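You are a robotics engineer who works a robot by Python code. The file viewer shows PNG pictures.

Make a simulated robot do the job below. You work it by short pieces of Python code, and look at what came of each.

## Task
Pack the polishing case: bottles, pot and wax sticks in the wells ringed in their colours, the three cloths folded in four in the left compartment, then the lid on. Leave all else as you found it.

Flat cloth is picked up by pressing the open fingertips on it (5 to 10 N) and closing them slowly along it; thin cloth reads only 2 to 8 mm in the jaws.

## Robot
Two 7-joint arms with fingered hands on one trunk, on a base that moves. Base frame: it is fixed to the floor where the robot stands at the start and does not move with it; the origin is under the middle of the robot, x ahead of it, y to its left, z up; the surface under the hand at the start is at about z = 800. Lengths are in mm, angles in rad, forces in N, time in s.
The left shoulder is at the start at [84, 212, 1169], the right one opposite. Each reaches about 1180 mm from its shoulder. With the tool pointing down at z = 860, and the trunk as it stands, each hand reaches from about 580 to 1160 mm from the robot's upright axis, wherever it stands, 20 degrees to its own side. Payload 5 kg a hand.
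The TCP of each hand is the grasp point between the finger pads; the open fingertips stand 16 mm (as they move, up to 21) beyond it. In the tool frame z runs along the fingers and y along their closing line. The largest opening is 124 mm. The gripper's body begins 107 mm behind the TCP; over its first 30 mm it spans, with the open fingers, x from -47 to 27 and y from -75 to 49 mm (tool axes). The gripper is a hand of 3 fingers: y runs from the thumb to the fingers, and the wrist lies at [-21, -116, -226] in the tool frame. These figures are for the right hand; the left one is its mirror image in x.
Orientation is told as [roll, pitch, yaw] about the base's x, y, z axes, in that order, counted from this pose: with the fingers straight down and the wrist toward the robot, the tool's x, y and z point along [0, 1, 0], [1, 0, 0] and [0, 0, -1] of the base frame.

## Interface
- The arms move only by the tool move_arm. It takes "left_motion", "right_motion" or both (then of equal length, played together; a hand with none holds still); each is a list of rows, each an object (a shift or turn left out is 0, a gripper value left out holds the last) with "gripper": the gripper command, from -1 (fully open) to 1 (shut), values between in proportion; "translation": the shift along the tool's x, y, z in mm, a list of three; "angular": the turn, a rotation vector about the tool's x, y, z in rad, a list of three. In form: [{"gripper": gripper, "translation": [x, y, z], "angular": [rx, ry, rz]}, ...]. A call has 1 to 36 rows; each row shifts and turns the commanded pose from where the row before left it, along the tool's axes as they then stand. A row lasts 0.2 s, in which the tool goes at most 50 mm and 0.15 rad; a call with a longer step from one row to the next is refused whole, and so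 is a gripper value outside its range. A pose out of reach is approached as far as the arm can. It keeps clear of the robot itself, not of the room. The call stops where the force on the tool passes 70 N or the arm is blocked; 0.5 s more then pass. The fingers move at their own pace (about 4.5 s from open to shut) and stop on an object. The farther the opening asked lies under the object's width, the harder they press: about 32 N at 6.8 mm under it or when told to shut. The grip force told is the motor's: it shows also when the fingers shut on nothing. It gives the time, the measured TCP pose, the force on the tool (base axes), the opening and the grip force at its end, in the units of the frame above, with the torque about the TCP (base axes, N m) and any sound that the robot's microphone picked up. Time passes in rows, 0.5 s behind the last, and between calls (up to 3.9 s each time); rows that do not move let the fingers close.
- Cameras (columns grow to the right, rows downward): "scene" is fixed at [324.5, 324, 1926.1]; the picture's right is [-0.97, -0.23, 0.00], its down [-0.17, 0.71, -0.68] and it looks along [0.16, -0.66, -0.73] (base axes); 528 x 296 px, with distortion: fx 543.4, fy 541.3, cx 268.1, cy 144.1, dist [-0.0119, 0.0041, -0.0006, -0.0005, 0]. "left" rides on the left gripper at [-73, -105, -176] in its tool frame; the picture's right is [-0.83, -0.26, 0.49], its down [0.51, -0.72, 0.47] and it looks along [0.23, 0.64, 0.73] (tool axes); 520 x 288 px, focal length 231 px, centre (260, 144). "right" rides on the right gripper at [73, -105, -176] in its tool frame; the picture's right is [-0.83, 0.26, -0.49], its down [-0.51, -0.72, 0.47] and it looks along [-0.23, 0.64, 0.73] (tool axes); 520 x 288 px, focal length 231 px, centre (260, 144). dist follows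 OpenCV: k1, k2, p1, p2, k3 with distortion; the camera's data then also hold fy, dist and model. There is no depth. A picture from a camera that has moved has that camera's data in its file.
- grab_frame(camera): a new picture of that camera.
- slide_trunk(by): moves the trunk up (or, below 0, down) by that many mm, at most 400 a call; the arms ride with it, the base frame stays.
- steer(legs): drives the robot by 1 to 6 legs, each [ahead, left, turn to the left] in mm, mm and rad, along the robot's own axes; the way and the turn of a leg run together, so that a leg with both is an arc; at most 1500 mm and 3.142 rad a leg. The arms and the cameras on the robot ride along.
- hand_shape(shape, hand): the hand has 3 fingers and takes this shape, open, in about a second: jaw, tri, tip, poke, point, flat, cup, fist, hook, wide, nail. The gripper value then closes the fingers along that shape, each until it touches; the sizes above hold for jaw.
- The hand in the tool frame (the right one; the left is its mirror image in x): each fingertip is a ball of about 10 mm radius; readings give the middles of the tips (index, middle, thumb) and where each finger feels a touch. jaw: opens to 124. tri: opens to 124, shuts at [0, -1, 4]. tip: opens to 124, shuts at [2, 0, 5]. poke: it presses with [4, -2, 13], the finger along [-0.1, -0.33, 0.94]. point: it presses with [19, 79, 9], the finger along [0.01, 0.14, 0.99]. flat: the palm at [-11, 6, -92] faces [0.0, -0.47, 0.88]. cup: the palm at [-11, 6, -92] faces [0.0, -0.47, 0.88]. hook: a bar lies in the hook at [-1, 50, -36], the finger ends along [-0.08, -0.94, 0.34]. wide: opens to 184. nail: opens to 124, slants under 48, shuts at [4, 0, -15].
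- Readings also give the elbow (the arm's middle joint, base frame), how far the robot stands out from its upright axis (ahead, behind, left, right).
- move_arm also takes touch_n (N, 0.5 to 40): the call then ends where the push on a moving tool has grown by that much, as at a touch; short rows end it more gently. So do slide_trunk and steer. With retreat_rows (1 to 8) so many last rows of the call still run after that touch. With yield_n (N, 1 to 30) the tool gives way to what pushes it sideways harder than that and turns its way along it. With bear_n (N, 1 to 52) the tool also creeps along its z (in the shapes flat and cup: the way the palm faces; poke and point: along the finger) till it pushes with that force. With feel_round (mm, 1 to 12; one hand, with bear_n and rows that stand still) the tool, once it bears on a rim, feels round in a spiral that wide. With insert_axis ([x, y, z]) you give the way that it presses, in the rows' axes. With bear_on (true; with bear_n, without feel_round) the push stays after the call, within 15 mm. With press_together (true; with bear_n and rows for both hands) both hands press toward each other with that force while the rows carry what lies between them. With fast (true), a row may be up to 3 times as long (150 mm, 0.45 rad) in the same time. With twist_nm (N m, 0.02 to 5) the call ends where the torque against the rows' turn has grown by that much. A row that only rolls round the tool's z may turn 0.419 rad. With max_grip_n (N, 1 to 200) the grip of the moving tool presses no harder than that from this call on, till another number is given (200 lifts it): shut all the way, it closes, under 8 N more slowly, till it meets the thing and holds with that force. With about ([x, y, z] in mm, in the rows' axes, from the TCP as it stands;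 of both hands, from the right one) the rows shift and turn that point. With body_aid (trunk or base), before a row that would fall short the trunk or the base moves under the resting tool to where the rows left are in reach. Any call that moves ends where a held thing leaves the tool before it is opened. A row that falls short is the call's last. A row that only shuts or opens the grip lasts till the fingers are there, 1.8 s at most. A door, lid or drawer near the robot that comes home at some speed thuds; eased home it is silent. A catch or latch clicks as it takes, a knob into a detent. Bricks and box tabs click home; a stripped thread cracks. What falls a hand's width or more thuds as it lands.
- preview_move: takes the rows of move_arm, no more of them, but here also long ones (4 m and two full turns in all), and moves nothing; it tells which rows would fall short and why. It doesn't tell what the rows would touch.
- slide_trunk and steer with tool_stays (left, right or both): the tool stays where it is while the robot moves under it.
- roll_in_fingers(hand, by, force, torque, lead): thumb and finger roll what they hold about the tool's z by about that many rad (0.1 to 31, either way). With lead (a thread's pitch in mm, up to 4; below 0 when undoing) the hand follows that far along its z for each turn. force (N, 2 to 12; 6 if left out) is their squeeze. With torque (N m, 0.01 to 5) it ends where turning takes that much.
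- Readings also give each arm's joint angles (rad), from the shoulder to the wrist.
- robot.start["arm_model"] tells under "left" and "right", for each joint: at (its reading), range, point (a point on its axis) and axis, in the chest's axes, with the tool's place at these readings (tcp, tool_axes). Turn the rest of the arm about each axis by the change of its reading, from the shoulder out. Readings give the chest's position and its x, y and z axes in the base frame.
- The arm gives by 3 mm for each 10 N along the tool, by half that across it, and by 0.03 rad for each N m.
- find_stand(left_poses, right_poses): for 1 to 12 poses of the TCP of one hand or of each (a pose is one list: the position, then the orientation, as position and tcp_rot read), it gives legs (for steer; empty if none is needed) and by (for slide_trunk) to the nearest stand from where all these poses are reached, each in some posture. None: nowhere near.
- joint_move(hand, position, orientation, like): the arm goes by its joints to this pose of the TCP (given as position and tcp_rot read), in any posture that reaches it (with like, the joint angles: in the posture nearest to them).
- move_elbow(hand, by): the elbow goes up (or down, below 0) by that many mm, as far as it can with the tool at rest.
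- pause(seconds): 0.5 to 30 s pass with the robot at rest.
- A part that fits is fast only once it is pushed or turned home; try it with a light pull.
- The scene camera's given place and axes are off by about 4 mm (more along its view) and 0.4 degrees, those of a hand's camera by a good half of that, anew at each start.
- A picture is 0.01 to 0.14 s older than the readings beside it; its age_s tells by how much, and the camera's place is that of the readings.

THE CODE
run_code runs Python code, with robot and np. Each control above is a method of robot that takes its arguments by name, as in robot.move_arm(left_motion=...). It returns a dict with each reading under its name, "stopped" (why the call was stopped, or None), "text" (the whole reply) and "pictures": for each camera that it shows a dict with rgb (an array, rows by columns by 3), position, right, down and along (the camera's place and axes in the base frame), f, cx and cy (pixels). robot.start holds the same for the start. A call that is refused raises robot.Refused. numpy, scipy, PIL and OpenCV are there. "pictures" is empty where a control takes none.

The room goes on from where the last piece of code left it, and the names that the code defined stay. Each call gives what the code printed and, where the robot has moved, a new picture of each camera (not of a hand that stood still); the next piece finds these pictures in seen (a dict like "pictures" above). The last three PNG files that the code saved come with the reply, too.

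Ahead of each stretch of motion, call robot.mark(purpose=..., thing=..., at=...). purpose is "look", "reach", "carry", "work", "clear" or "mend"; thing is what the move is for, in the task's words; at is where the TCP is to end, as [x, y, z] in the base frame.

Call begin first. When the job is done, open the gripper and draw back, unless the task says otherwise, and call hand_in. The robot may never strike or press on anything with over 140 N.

Request:
begin()

```text
The code runs in /workdir/runs/start0.
clock: 0.0
left_position: [785.4, -14.4, 978.7]
left_tcp_rot: [0.001, 0.002, 0.002]
left_ft_force: [0.0, 0.0, 0.0]
left_moment: [0.0, 0.0, 0.0]
left_opening: 123.7
left_finger_force: 0.0
left_shape: jaw
left_fingertips: [[-9.1, 71.2, 4.2], [16.2, 71.6, 5.3], [0.4, -72.2, 1.8]]
left_joint angles: [1.838, 0.457, -1.129, 1.82, 0.766, -1.688, 1.124]
left_elbow: [514.0, 394.2, 1056.1]
right_position: [411.1, -577.4, 956.0]
right_tcp_rot: [0.002, -0.004, 0.005]
right_ft_force: [0.0, 0.0, 0.0]
right_moment: [0.0, 0.0, 0.0]
right_opening: 123.7
right_finger_force: 0.1
right_shape: jaw
right_fingertips: [[8.9, 71.6, 3.9], [-15.9, 72.2, 5.5], [-0.8, -72.4, 2.1]]
right_joint angles: [1.122, 2.335, -1.077, 2.304, 1.813, -0.276, 0.094]
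right_elbow: [-65.9, -579.0, 1438.1]
trunk travel left (down, up): [-362.0, 201.0]
robot x, y, heading: [4.7, -2.0, 0.004]
stands out: [880.0, 280.0, 480.0, 690.0]
chest position: [67.6, -0.1, 1179.1]
chest axes: [[0.8487, 0.0, -0.5288], [-0.0001, 1.0, 0.0], [0.5288, 0.0, 0.8487]]
at 0 s; pictures: scene, right, left
```

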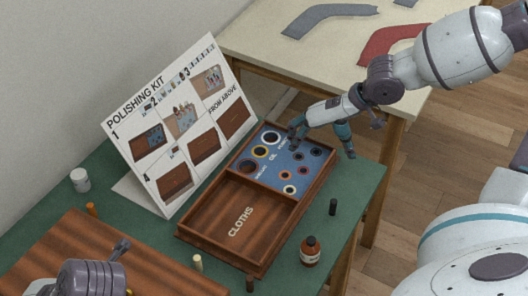

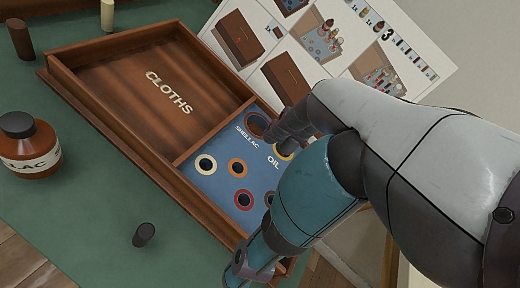

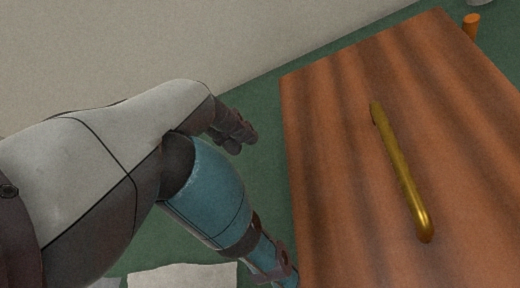

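```python
import numpy as np, cv2
from PIL import Image
S=robot.start
print(S.keys())
for k,v in S.items():
    if k not in('pictures','text'): print(k,v)
for n,p in S['pictures'].items():
    print(n,{k:(v if k!='rgb' else v.shape) for k,v in p.items()})
def save(p,name,scale=3,crop=None):
    im=p['rgb'] if isinstance(p,dict) else p
    if crop: im=im[crop[1]:crop[3],crop[0]:crop[2]]
    im=cv2.resize(im,None,fx=scale,fy=scale,interpolation=cv2.INTER_CUBIC)
    Image.fromarray(im).save(name)
for n,p in S['pictures'].items(): save(p,n+'.png')
```

```text
dict_keys(['stopped', 'text', 'clock', 'left_position', 'left_tcp_rot', 'left_ft_force', 'left_moment', 'left_opening', 'left_finger_force', 'left_shape', 'left_fingertips', 'left_joint angles', 'left_elbow', 'right_position', 'right_tcp_rot', 'right_ft_force', 'right_moment', 'right_opening', 'right_finger_force', 'right_shape', 'right_fingertips', 'right_joint angles', 'right_elbow', 'trunk travel left (down, up)', 'robot x, y, heading', 'stands out', 'chest position', 'chest axes', 'pictures', 'arm_model'])
stopped None
clock 0.0
left_position [785.4, -14.4, 978.7]
left_tcp_rot [0.001, 0.002, 0.002]
left_ft_force [0.0, 0.0, 0.0]
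left_moment [0.0, 0.0, 0.0]
left_opening 123.7
left_finger_force 0.0
left_shape jaw
left_fingertips [[-9.1, 71.2, 4.2], [16.2, 71.6, 5.3], [0.4, -72.2, 1.8]]
left_joint angles [1.838, 0.457, -1.129, 1.82, 0.766, -1.688, 1.124]
left_elbow [514.0, 394.2, 1056.1]
right_position [411.1, -577.4, 956.0]
right_tcp_rot [0.002, -0.004, 0.005]
right_ft_force [0.0, 0.0, 0.0]
right_moment [0.0, 0.0, 0.0]
right_opening 123.7
right_finger_force 0.1
right_shape jaw
right_fingertips [[8.9, 71.6, 3.9], [-15.9, 72.2, 5.5], [-0.8, -72.4, 2.1]]
right_joint angles [1.122, 2.335, -1.077, 2.304, 1.813, -0.276, 0.094]
right_elbow [-65.9, -579.0, 1438.1]
trunk travel left (down, up) [-362.0, 201.0]
robot x, y, heading [4.7, -2.0, 0.004]
stands out [880.0, 280.0, 480.0, 690.0]
chest position [67.6, -0.1, 1179.1]
chest axes [[0.8487, 0.0, -0.5288], [-0.0001, 1.0, 0.0], [0.5288, 0.0, 0.8487]]
arm_model {'left': {'at': [1.83783, 0.45693, -1.12923, 1.82125, 0.7655, -1.68738, 1.12347], 'range': [[-1.15192, 2.96706], [-0.40143, 2.56563], [-2.56563, 2.56563], [0.03491, 2.51327], [-2.86234, 2.86234], [-2.00713, 2.00713], [-3.00197, 3.00197]], 'point': [[20.0, 127.9, 0.0], [20.0, 211.7, 0.0], [144.2, 275.0, 34.0], [443.8, 393.7, 131.9], [483.3, 275.3, 207.3], [498.0, 6.4, 340.2], [549.3, 6.5, 320.4]], 'axis': [[0.0, -1.0, 0.0], [-0.264, 0.0, 0.9645], [-0.8656, -0.4412, -0.2369], [0.4205, -0.3836, -0.8222], [-0.0489, 0.8953, -0.4427], [-0.3246, -0.4334, -0.8407], [-0.9325, -0.0023, 0.3612]], 'slides': [False, False, False, False, False, False, False], 'tcp': [715.3, -14.4, 209.7], 'tool_axes': [[-0.0025, 1.0, -0.0001], [0.8497, 0.0022, 0.5273], [0.5273, 0.0012, -0.8497]]}, 'right': {'at': [1.1219, 2.33438, -1.07722, 2.30331, 1.8134, -0.27594, 0.09372], 'range': [[-1.15192, 2.96706], [-0.40143, 2.56563], [-2.56563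, 2.56563], [0.03491, 2.51327], [-2.86234, 2.86234], [-2.00713, 2.00713], [-3.00197, 3.00197]], 'point': [[20.0, -128.0, 0.0], [20.0, -211.7, 0.0], [-69.4, -315.4, 43.1], [-250.1, -579.2, 149.0], [-107.3, -608.8, 148.1], [191.6, -599.7, 121.5], [243.0, -599.5, 101.9]], 'axis': [[0.0, -1.0, 0.0], [-0.434, 0.0, -0.9009], [-0.623, -0.7223, 0.3001], [0.0739, 0.3277, 0.9419], [0.9956, 0.0302, -0.0886], [0.0381, -0.9954, 0.0883], [0.9346, 0.0042, -0.3556]], 'slides': [False, False, False, False, False, False, False], 'tcp': [409.6, -577.4, -7.8], 'tool_axes': [[-0.0048, 1.0, -0.0008], [0.8465, 0.0045, 0.5324], [0.5324, 0.0019, -0.8465]]}}
scene {'position': array([ 324.5,  324. , 1926.1]), 'right': array([-0.9722, -0.234 ,  0.    ]), 'down': array([-0.172 ,  0.7145, -0.6782]), 'along': array([ 0.1587, -0.6593, -0.7349]), 'f': 543.4, 'cx': 268.1, 'cy': 144.1, 'fy': 541.3, 'dist': array([-0.0119,  0.0041, -0.0006, -0.0005,  0.    ]), 'model': 'radial', 'age_s': 0.025, 'rgb': (296, 528, 3)}
right {'position': array([ 304.6, -505.7, 1131.1]), 'right': array([ 0.2631, -0.8293,  0.4931]), 'down': array([-0.7168, -0.51  , -0.4754]), 'along': array([ 0.6457, -0.2283, -0.7286]), 'f': 230.7, 'cx': 260.0, 'cy': 144.0, 'age_s': 0.036, 'rgb': (288, 520, 3)}
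left {'position': array([ 681.1,  -87.5, 1154. ]), 'right': array([-0.2601, -0.8307, -0.4922]), 'down': array([-0.723 ,  0.5054, -0.4709]), 'along': array([ 0.6399,  0.2334, -0.7322]), 'f': 230.7, 'cx': 260.0, 'cy': 144.0, 'age_s': 0.013, 'rgb': (288, 520, 3)}
at 0 s; pictures: scene.png, right.png, left.png
```

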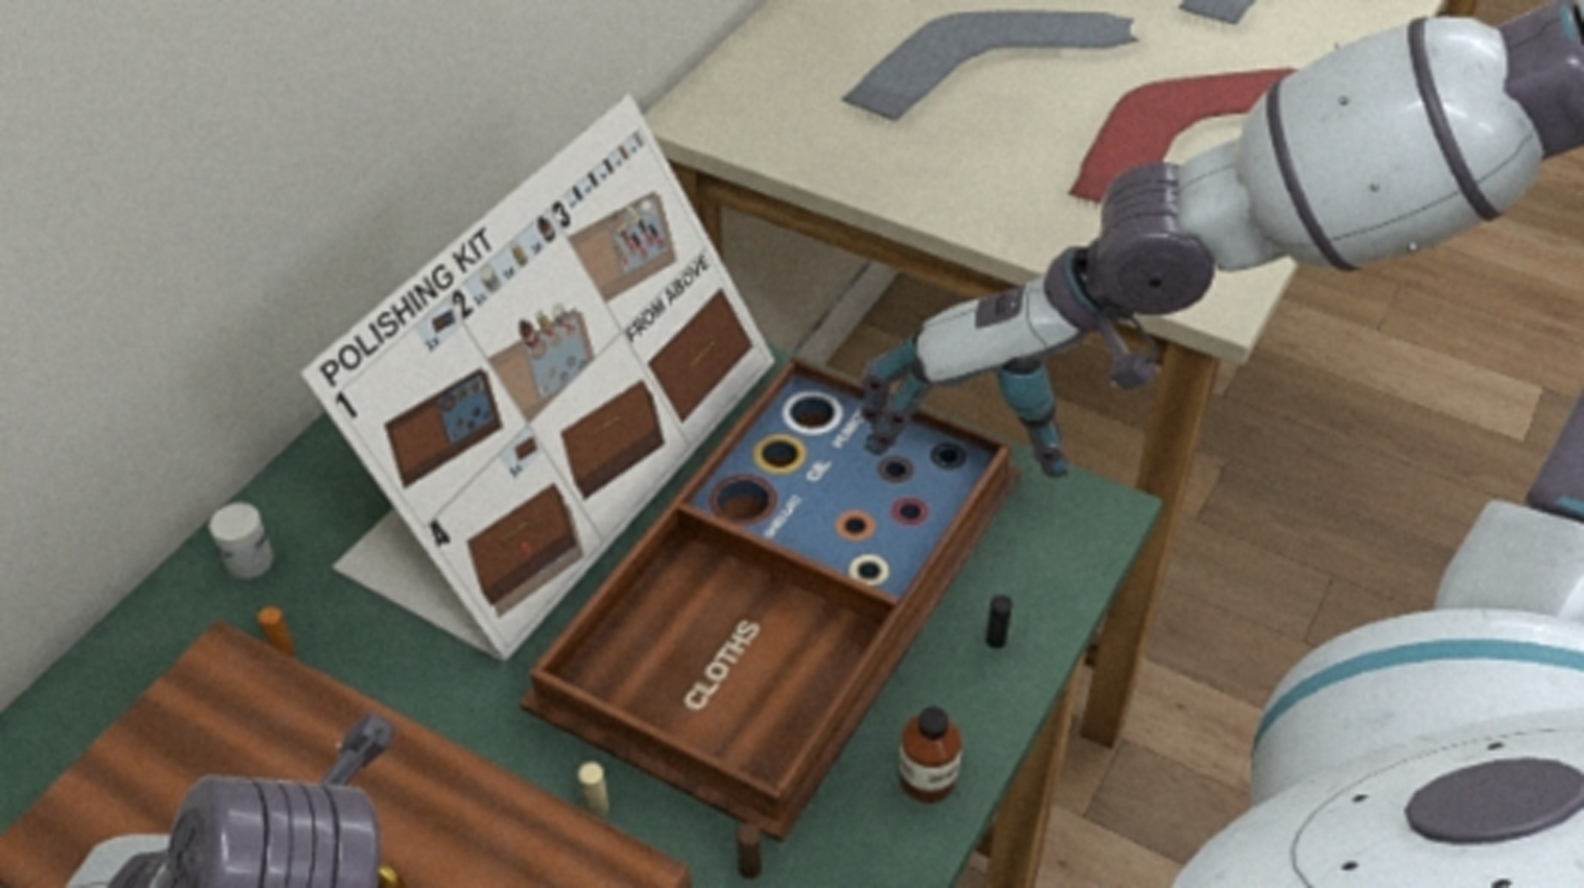

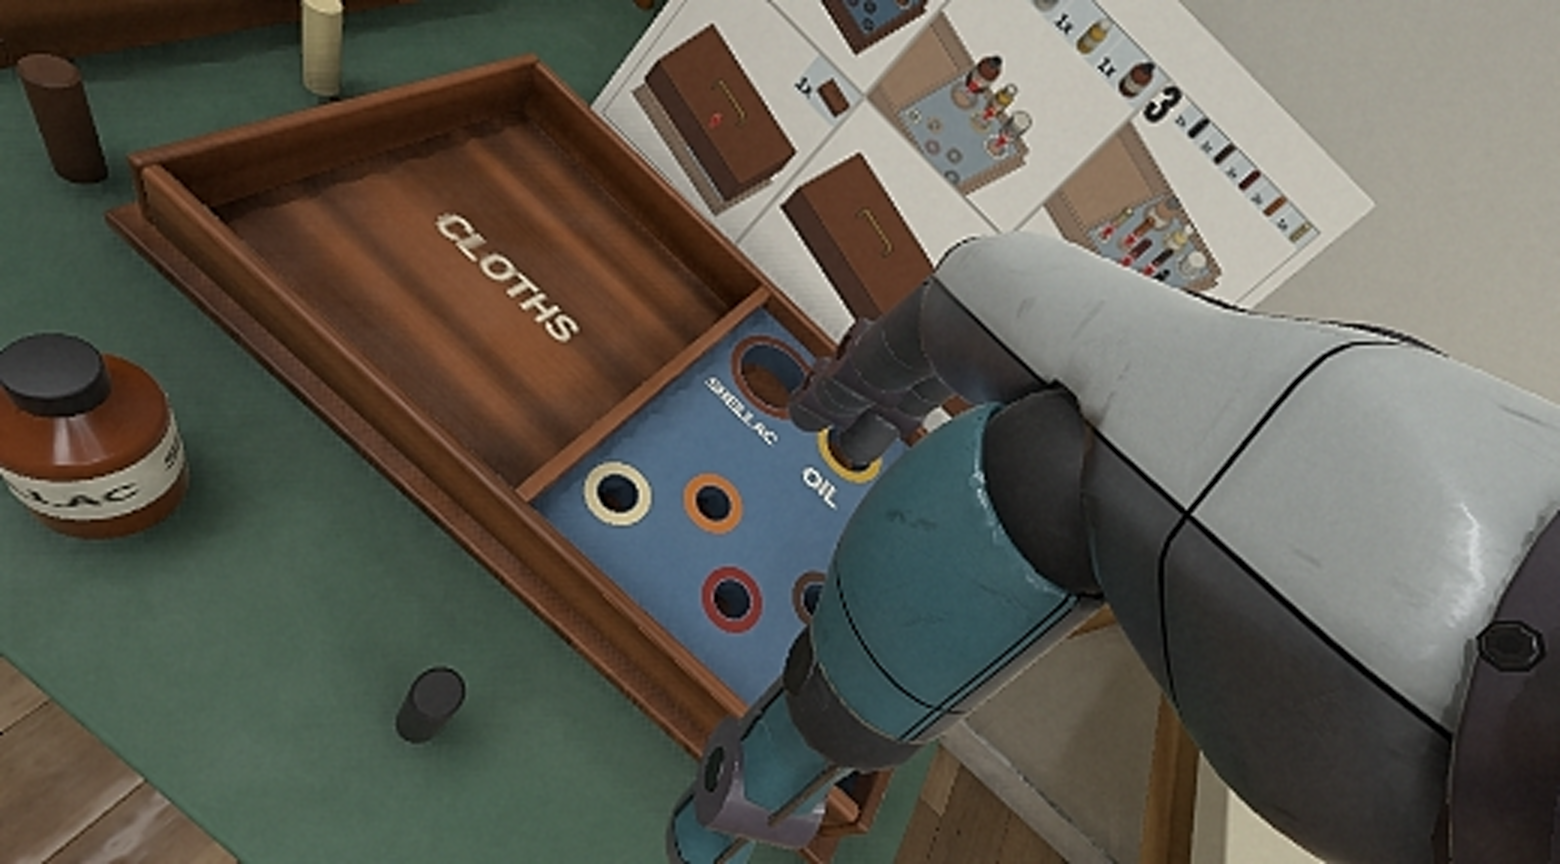

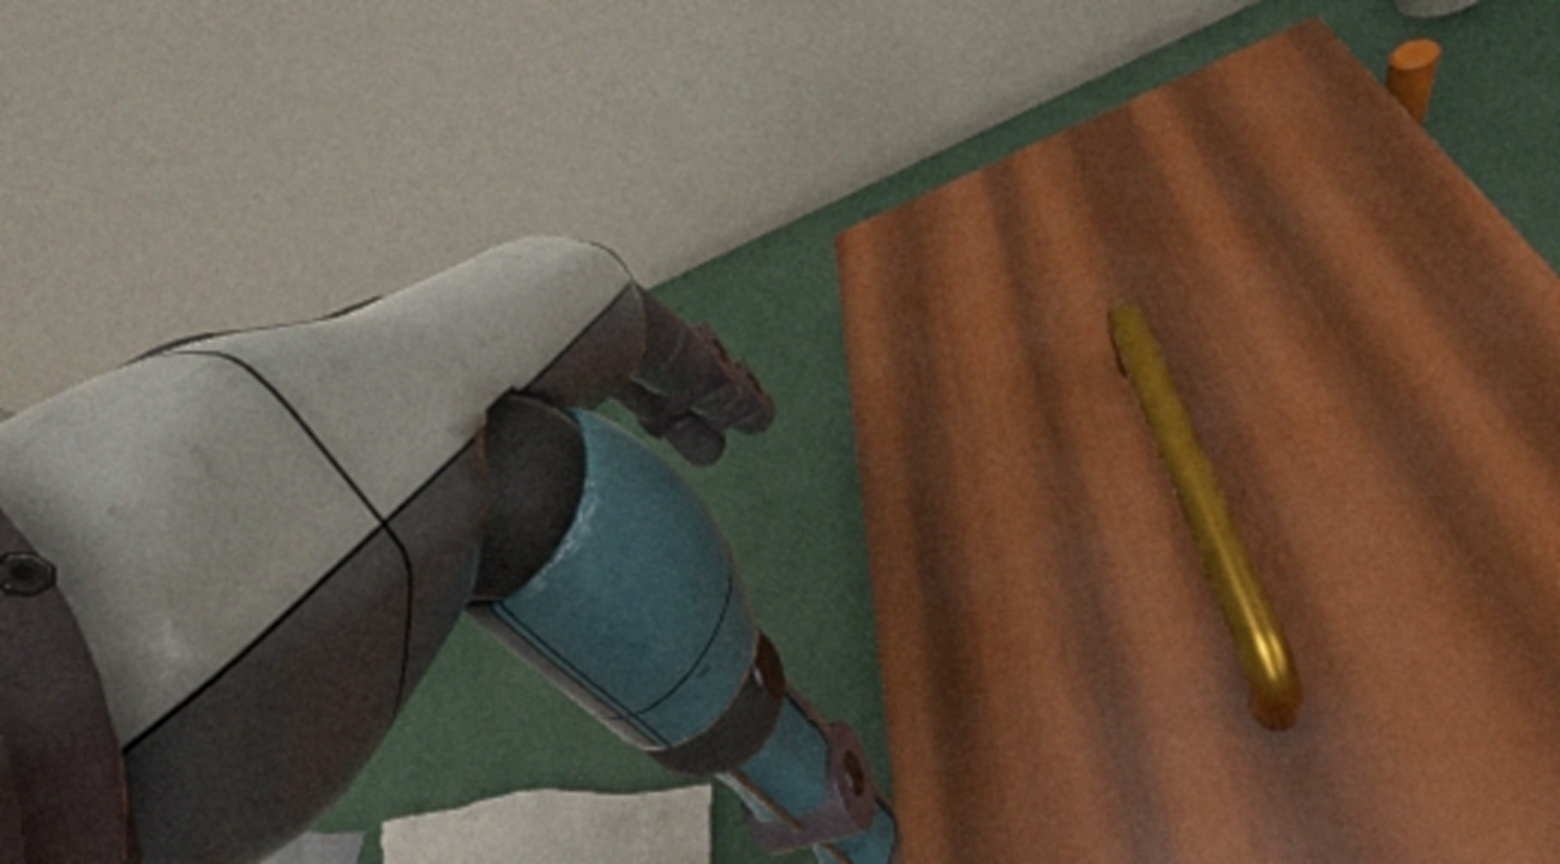

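```python
from scipy.spatial.transform import Rotation as Rot
def ray(p,u,v):
    if 'dist' in p:
        K=np.array([[p['f'],0,p['cx']],[0,p.get('fy',p['f']),p['cy']],[0,0,1]])
        x,y=cv2.undistortPoints(np.array([[[u,v]]],float),K,np.array(p['dist']))[0,0]
    else:
        x=(u-p['cx'])/p['f'];y=(v-p['cy'])/p['f']
    d=np.array(p['along'])+x*np.array(p['right'])+y*np.array(p['down'])
    return np.array(p['position'],float),d/np.linalg.norm(d)
def onz(p,u,v,z):
    o,d=ray(p,u,v); return o+d*(z-o[2])/d[2]
def proj(p,X):
    X=np.array(X,float)-np.array(p['position'])
    z=X@np.array(p['along']);x=X@np.array(p['right'])/z;y=X@np.array(p['down'])/z
    if 'dist' in p:
        k1,k2,p1,p2,k3=p['dist'];r2=x*x+y*y
        f=1+k1*r2+k2*r2*r2+k3*r2**3
        x,y=x*f+2*p1*x*y+p2*(r2+2*x*x),y*f+p1*(r2+2*y*y)+2*p2*x*y
    return np.array([p['cx']+p['f']*x,p['cy']+p.get('fy',p['f'])*y]).T
def tri(obs):
    A=np.zeros((3,3));b=np.zeros(3);rs=[]
    for p,u,v in obs:
        o,d=ray(p,u,v);M=np.eye(3)-np.outer(d,d);A+=M;b+=M@o;rs.append((o,d))
    X=np.linalg.solve(A,b)
    return X,[round(float(np.linalg.norm(np.cross(X-o,d))),1) for o,d in rs]
np.set_printoptions(precision=1,suppress=True,linewidth=150)
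P0=S['pictures'];sc=P0['scene'];rc=P0['right'];lc=P0['left']
def q(u,v,s=3): return ((u+.5)/s-.5,(v+.5)/s-.5)
for name,a,b in [('cream ring',(868,570),(617,493)),('orange ring',(854,525),(712,503)),('red ring',(909,511),(731,599)),('black top',(1000,601),(437,690)),('shellac cap',(934,718),(52,364)),('brown top',(750,829),(48,71)),('cream top',(592,772),(321,2)),('case corner far left',(527,672),(533,58)),('case corner near left',(778,800),(133,160)),('base corner near left',(783,836),(108,215)),('divider near',(895,601),(523,494)),('divider far',(683,506),(765,293))]:
    print(name,tri([(sc,*q(*a)),(rc,*q(*b))]))
for name,a,b in [('orange top',(271,615),(1414,53)),('lid corner',(219,622),(1320,18))]:
    print(name,tri([(sc,*q(*a)),(lc,*q(*b))]))
save(sc,'a.png',6,(90,20,270,230))
save(rc,'b.png',5,(190,0,470,130))
save(sc,'c.png',6,(170,110,400,296))
```

```text
cream ring (array([ 478.6, -528.5,  823.4]), [6.8, 6.8])
orange ring (array([ 500.2, -573.9,  825.5]), [6.9, 6.9])
red ring (array([ 457. , -602.4,  823.7]), [7.2, 7.2])
black top (array([ 362.7, -505.9,  839.6]), [5.0, 5.0])
shellac cap (array([ 392.9, -357.2,  876. ]), [5.0, 5.0])
brown top (array([ 507.6, -248.5,  850.1]), [4.5, 4.5])
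cream top (array([ 636.2, -268.6,  850.3]), [5.5, 5.5])
case corner far left (array([ 718.2, -349.6,  840.8]), [5.4, 5.4])
case corner near left (array([ 497.5, -285.2,  836.9]), [6.6, 6.6])
base corner near left (array([ 490.6, -274.8,  801.2]), [5.5, 5.5])
divider near (array([ 448.6, -492. ,  834.6]), [6.4, 6.4])
divider far (array([ 646.1, -547.4,  843.4]), [7.6, 7.6])
orange top (array([ 911.7, -319.5,  887.4]), [0.0, 0.0])
lid corner (array([ 929.5, -288.5,  917.1]), [2.7, 2.7])
at 0 s; pictures: a.png, b.png, c.png
```

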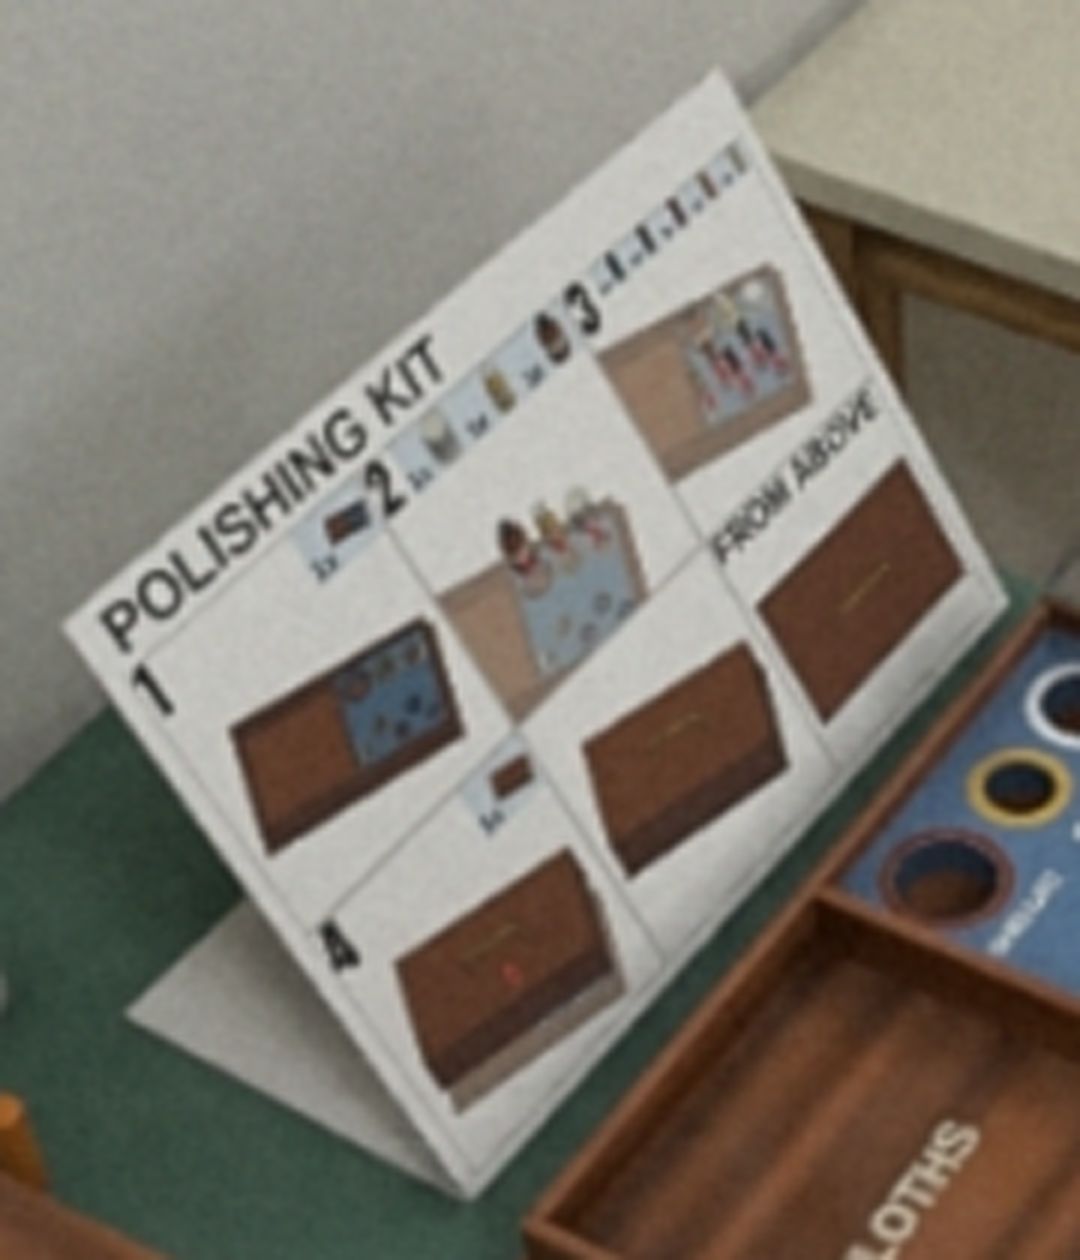

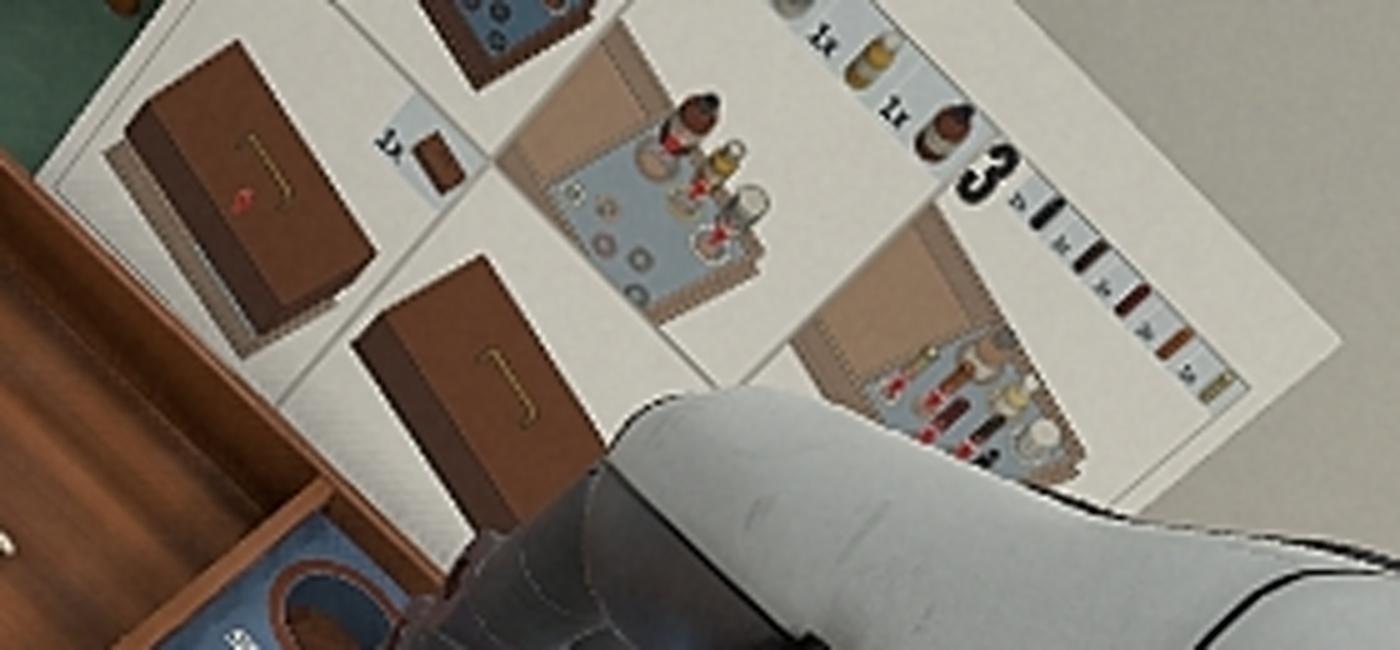

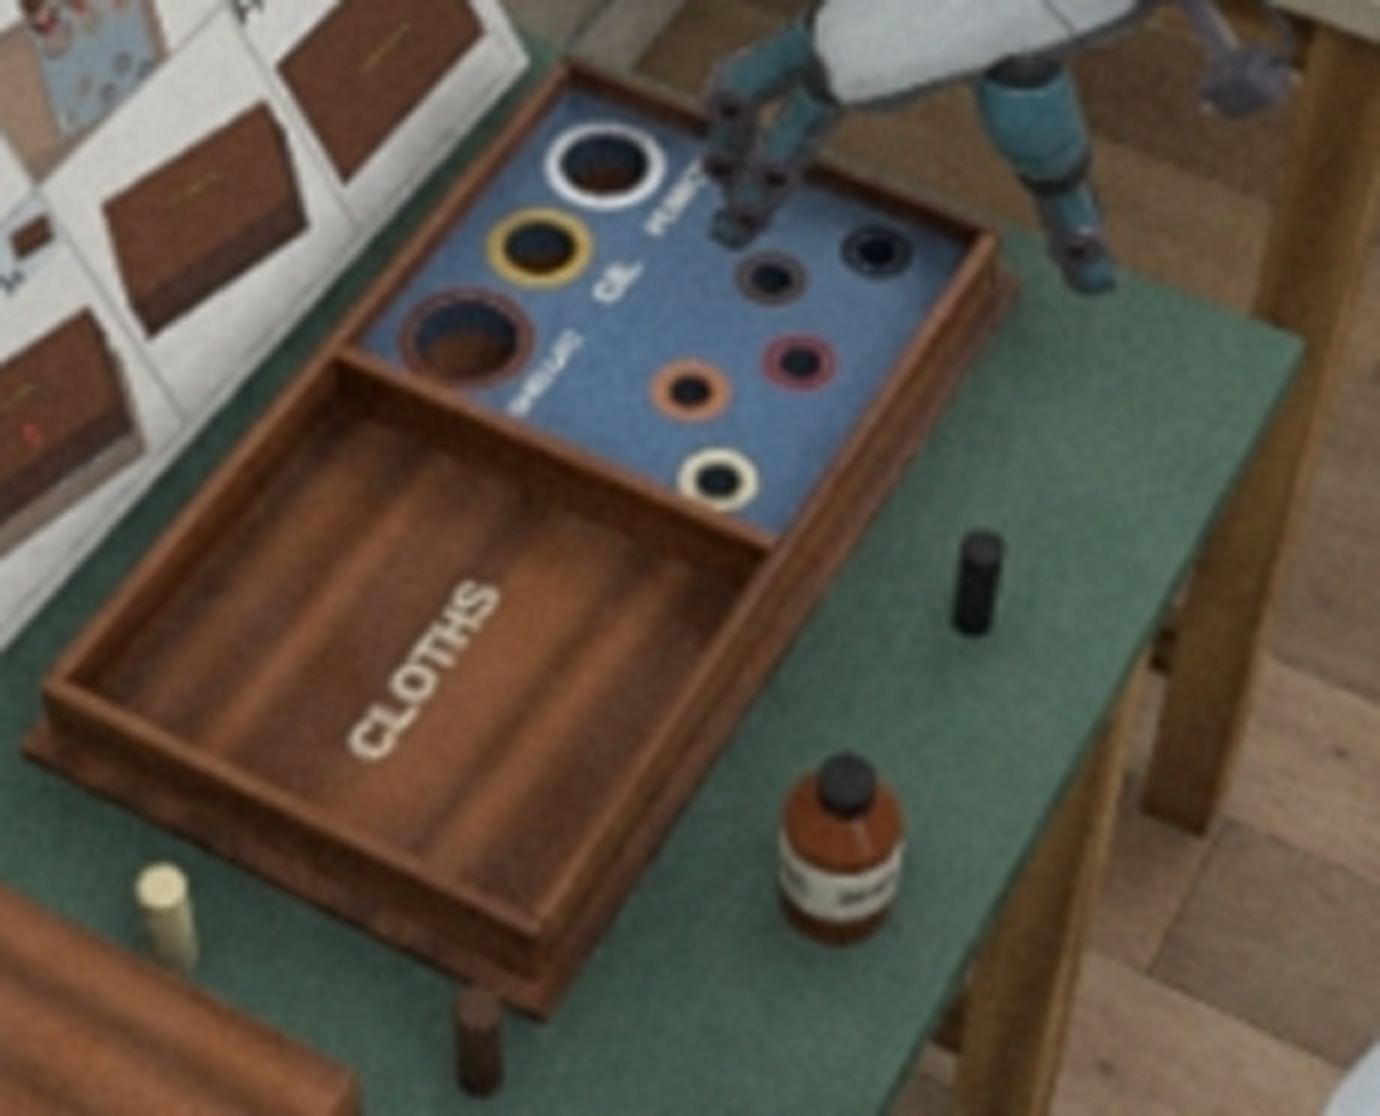

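```python
def ortho(p,z,x0,x1,y0,y1,res=1.0,grid=100):
    # image: up = +x, left = +y
    xs=np.arange(x1,x0,-res);ys=np.arange(y1,y0,-res)
    X,Y=np.meshgrid(xs,ys,indexing='ij')
    P=np.stack([X,Y,np.full_like(X,z)],-1).reshape(-1,3)
    uv=proj(p,P).reshape(len(xs),len(ys),2).astype(np.float32)
    dep=((P-p['position'])@p['along']).reshape(len(xs),len(ys))
    uv[dep<1]=-10
    im=cv2.remap(p['rgb'],uv[...,0],uv[...,1],cv2.INTER_CUBIC)
    im=np.ascontiguousarray(im)
    if grid:
        ov=im.copy()
        for x in np.arange(np.ceil(x0/grid)*grid,x1,grid):
            r=int(round((x1-x)/res));cv2.line(ov,(0,r),(im.shape[1],r),(255,255,0),1);cv2.putText(im,str(int(x)),(2,r-2),0,0.45,(255,255,0),1);cv2.putText(ov,str(int(x)),(2,r-2),0,0.45,(255,255,0),1)
        for y in np.arange(np.ceil(y0/grid)*grid,y1,grid):
            c=int(round((y1-y)/res));cv2.line(ov,(c,0),(c,im.shape[0]),(255,255,0),1);cv2.putText(im,str(int(y)),(c+2,12),0,0.45,(255,255,0),1);cv2.putText(ov,str(int(y)),(c+2,12),0,0.45,(255,255,0),1)
        im=cv2.addWeighted(im,0.7,ov,0.3,0)
    return im
Image.fromarray(ortho(sc,800,100,1300,-1100,300,1.0)).save('a.png')
Image.fromarray(ortho(lc,800,300,1300,-600,700,1.0)).save('b.png')
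Image.fromarray(ortho(rc,800,200,900,-900,-100,0.7)).save('c.png')
```

```text
at 0 s; pictures: a.png, b.png, c.png
```

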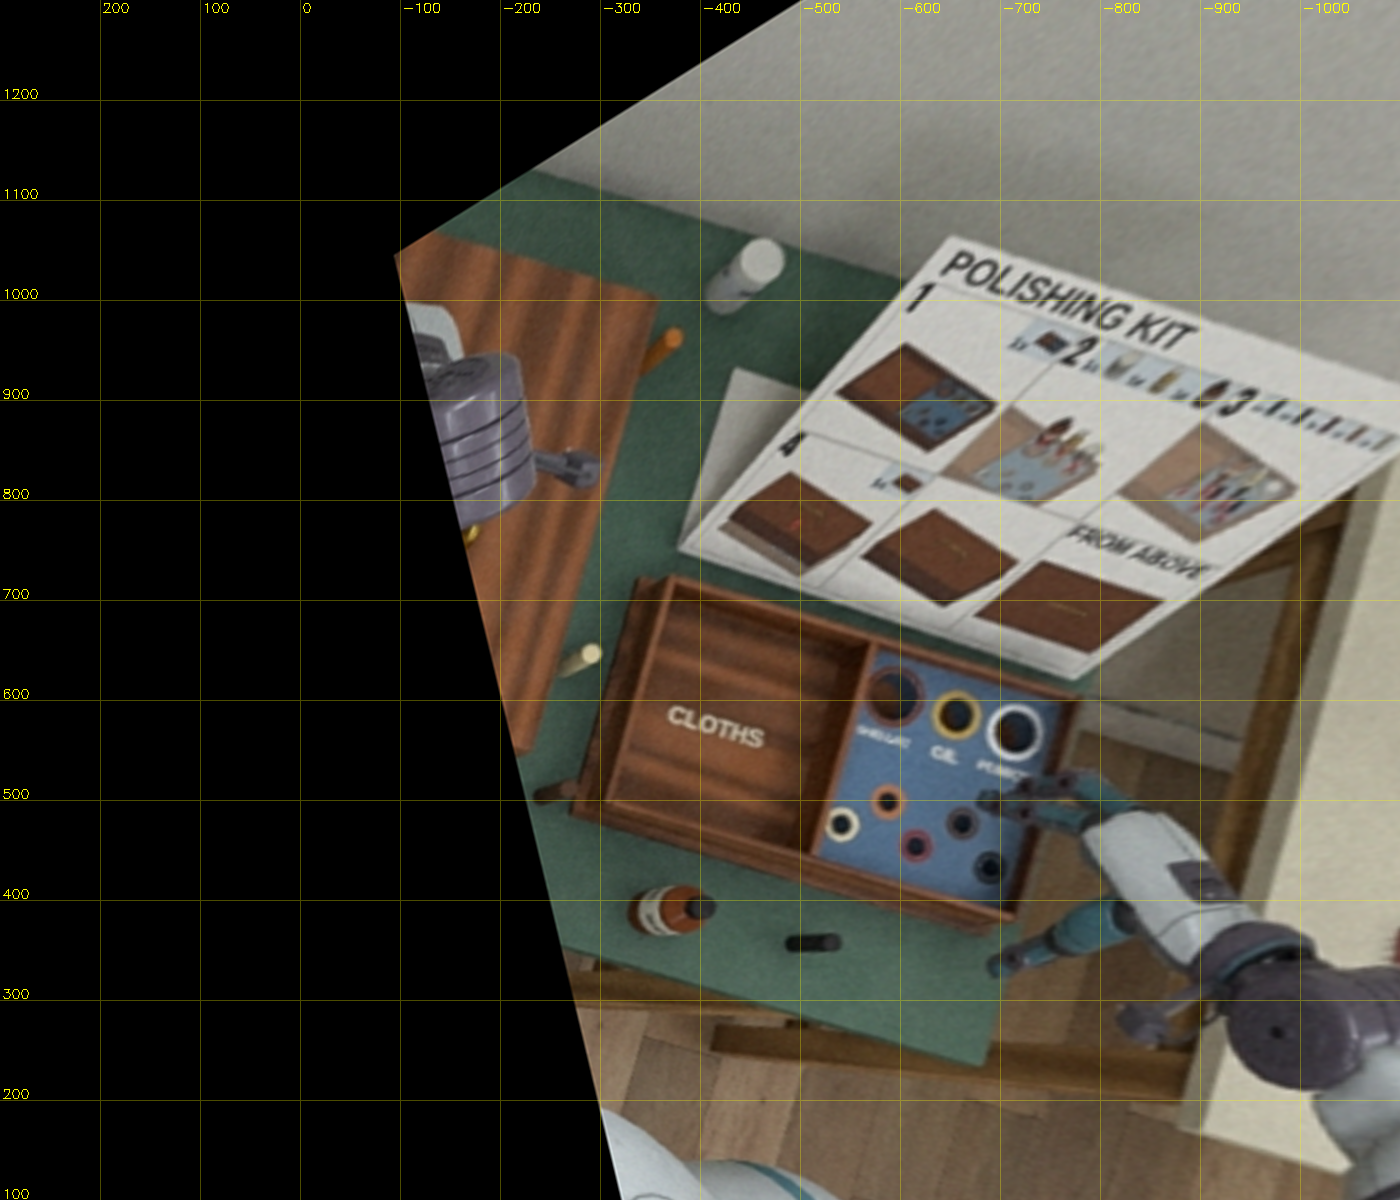

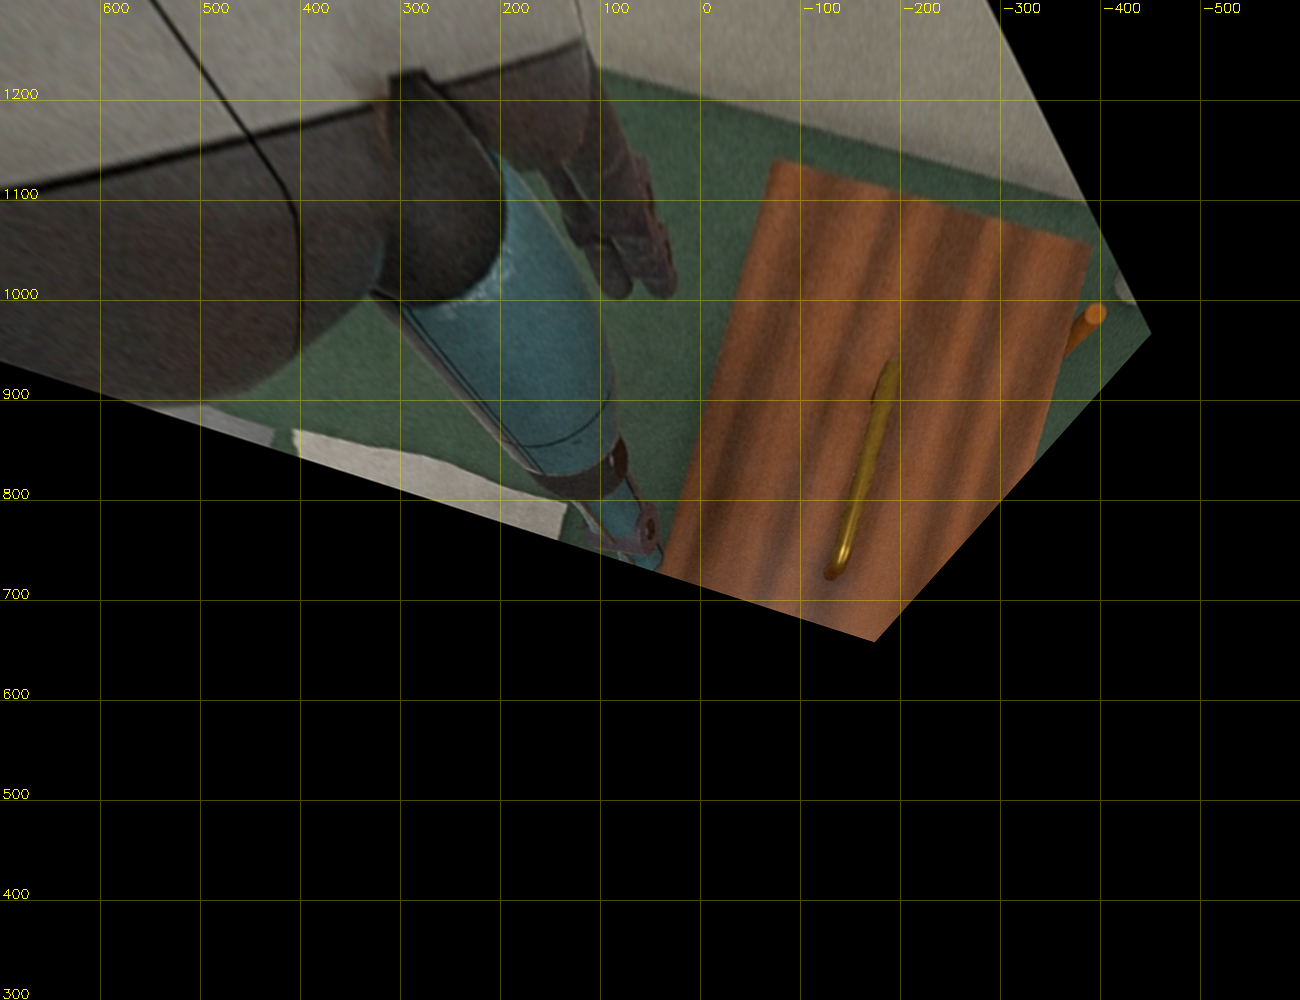

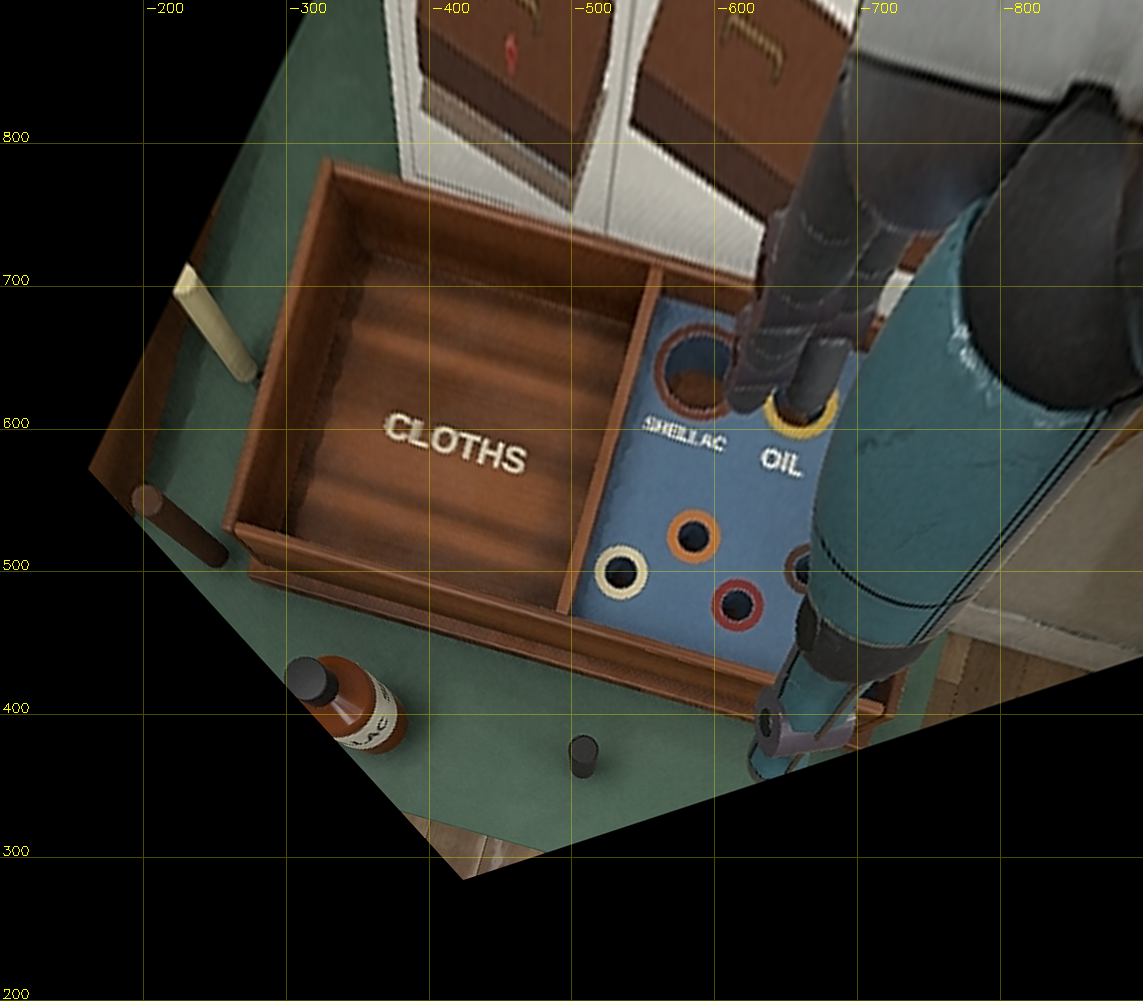

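```python
from scipy.spatial.transform import Slerp
R0=np.array([[0,1,0],[1,0,0],[0,0,-1]],float).T
def Rof(rpy): return Rot.from_euler('xyz',rpy).as_matrix()@R0
def rpyof(R): return Rot.from_matrix(R@R0.T).as_euler('xyz')
ST=dict(S)
def upd(r):
    for k,v in r.items():
        if k not in('pictures',): ST[k]=v
    return r
def pose(h): return np.array(ST[h+'_position'],float),Rof(ST[h+'_tcp_rot'])
# nominal camera mount in the tool frame (from start data)
CAM={}
for h in('left','right'):
    p,R=pose(h);c=P0[h]
    CAM[h]=(R.T@(c['position']-p),R.T@np.stack([c['right'],c['down'],c['along']],1))
    print(h,CAM[h][0],np.round(CAM[h][1],3).tolist())
def camat(h,p,R,cam=None):
    t,M=(cam or CAM)[h];A=R@M
    return dict(position=p+R@t,right=A[:,0],down=A[:,1],along=A[:,2],f=230.7,cx=260.,cy=144.)
TH=np.radians(-15.7)
EA=np.array([np.cos(TH),np.sin(TH),0]);EL=np.array([-np.sin(TH),np.cos(TH),0]);EZ=np.array([0,0,1.])
def T(a,l,z): return a*EA+l*EL+z*EZ
def Ti(X): X=np.array(X,float);return np.array([X@EA,X@EL,X[...,2]]).T
maskL=np.full((288,520),255,np.uint8)
cv2.fillPoly(maskL,[np.array([(0,135),(60,108),(180,76),(205,82),(260,130),(258,146),(235,160),(255,210),(300,275),(300,288),(265,288),(215,250),(155,205),(135,240),(85,288),(0,288)])],0)
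def foot(h,p,rpy):
    c=camat(h,np.array(p,float),Rof(rpy));m=maskL if h=='left' else maskL[:,::-1]
    c['rgb']=np.dstack([m//2+60,m//2+60,m//2+60]).astype(np.uint8)
    im=ortho(c,800,200,1600,-500,1400,4,400)
    def px(X): return (int((1400-X[1])/4),int((1600-X[0])/4))
    for a in(412,1160): cv2.line(im,px(T(a,-596,0)),px(T(a,1500,0)),(0,255,0),1)
    for l in(-40,300,620,940,1260): cv2.line(im,px(T(412,l,0)),px(T(1160,l,0)),(0,155,255),1)
    cv2.putText(im,str(p)+str(rpy),(5,340),0,0.45,(255,0,0),1)
    return im
cands=[((620,150,1150),(0,0,0.6)),((620,150,1200),(0,0.4,0.7)),((650,150,1200),(0,0.3,1.0)),((600,300,1250),(0,0.4,0.4)),((700,100,1200),(0.3,0.3,0.8)),((600,200,1250),(0.4,0.5,0.3))]
ims=[foot('left',*c) for c in cands]
Image.fromarray(np.vstack([np.hstack(ims[:3]),np.hstack(ims[3:])])).save('a.png')
for n,X in dict(black=(363,-506,840),shel=(393,-357,876),brown=(508,-249,850),cream=(636,-269,850),orange=(912,-320,887),pum=(1000,-425,800),cl1=(870,407,800),cl1b=(795,133,800)).items(): print(n,Ti(X))
```

```text
left [ -72.7 -104.8 -175.2] [[-0.831, 0.506, 0.231], [-0.261, -0.721, 0.642], [0.492, 0.473, 0.731]]
right [  72.6 -105.4 -175.4] [[-0.83, -0.507, -0.233], [0.261, -0.721, 0.642], [-0.494, 0.472, 0.731]]
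black [ 486.4 -388.9  840. ]
shel [ 474.9 -237.3  876. ]
brown [ 556.4 -102.2  850. ]
cream [685.1 -86.9 850. ]
orange [964.6 -61.3 887. ]
pum [1077.7 -138.5  800. ]
cl1 [727.4 627.2 800. ]
cl1b [729.4 343.2 800. ]
at 0 s; pictures: a.png
```

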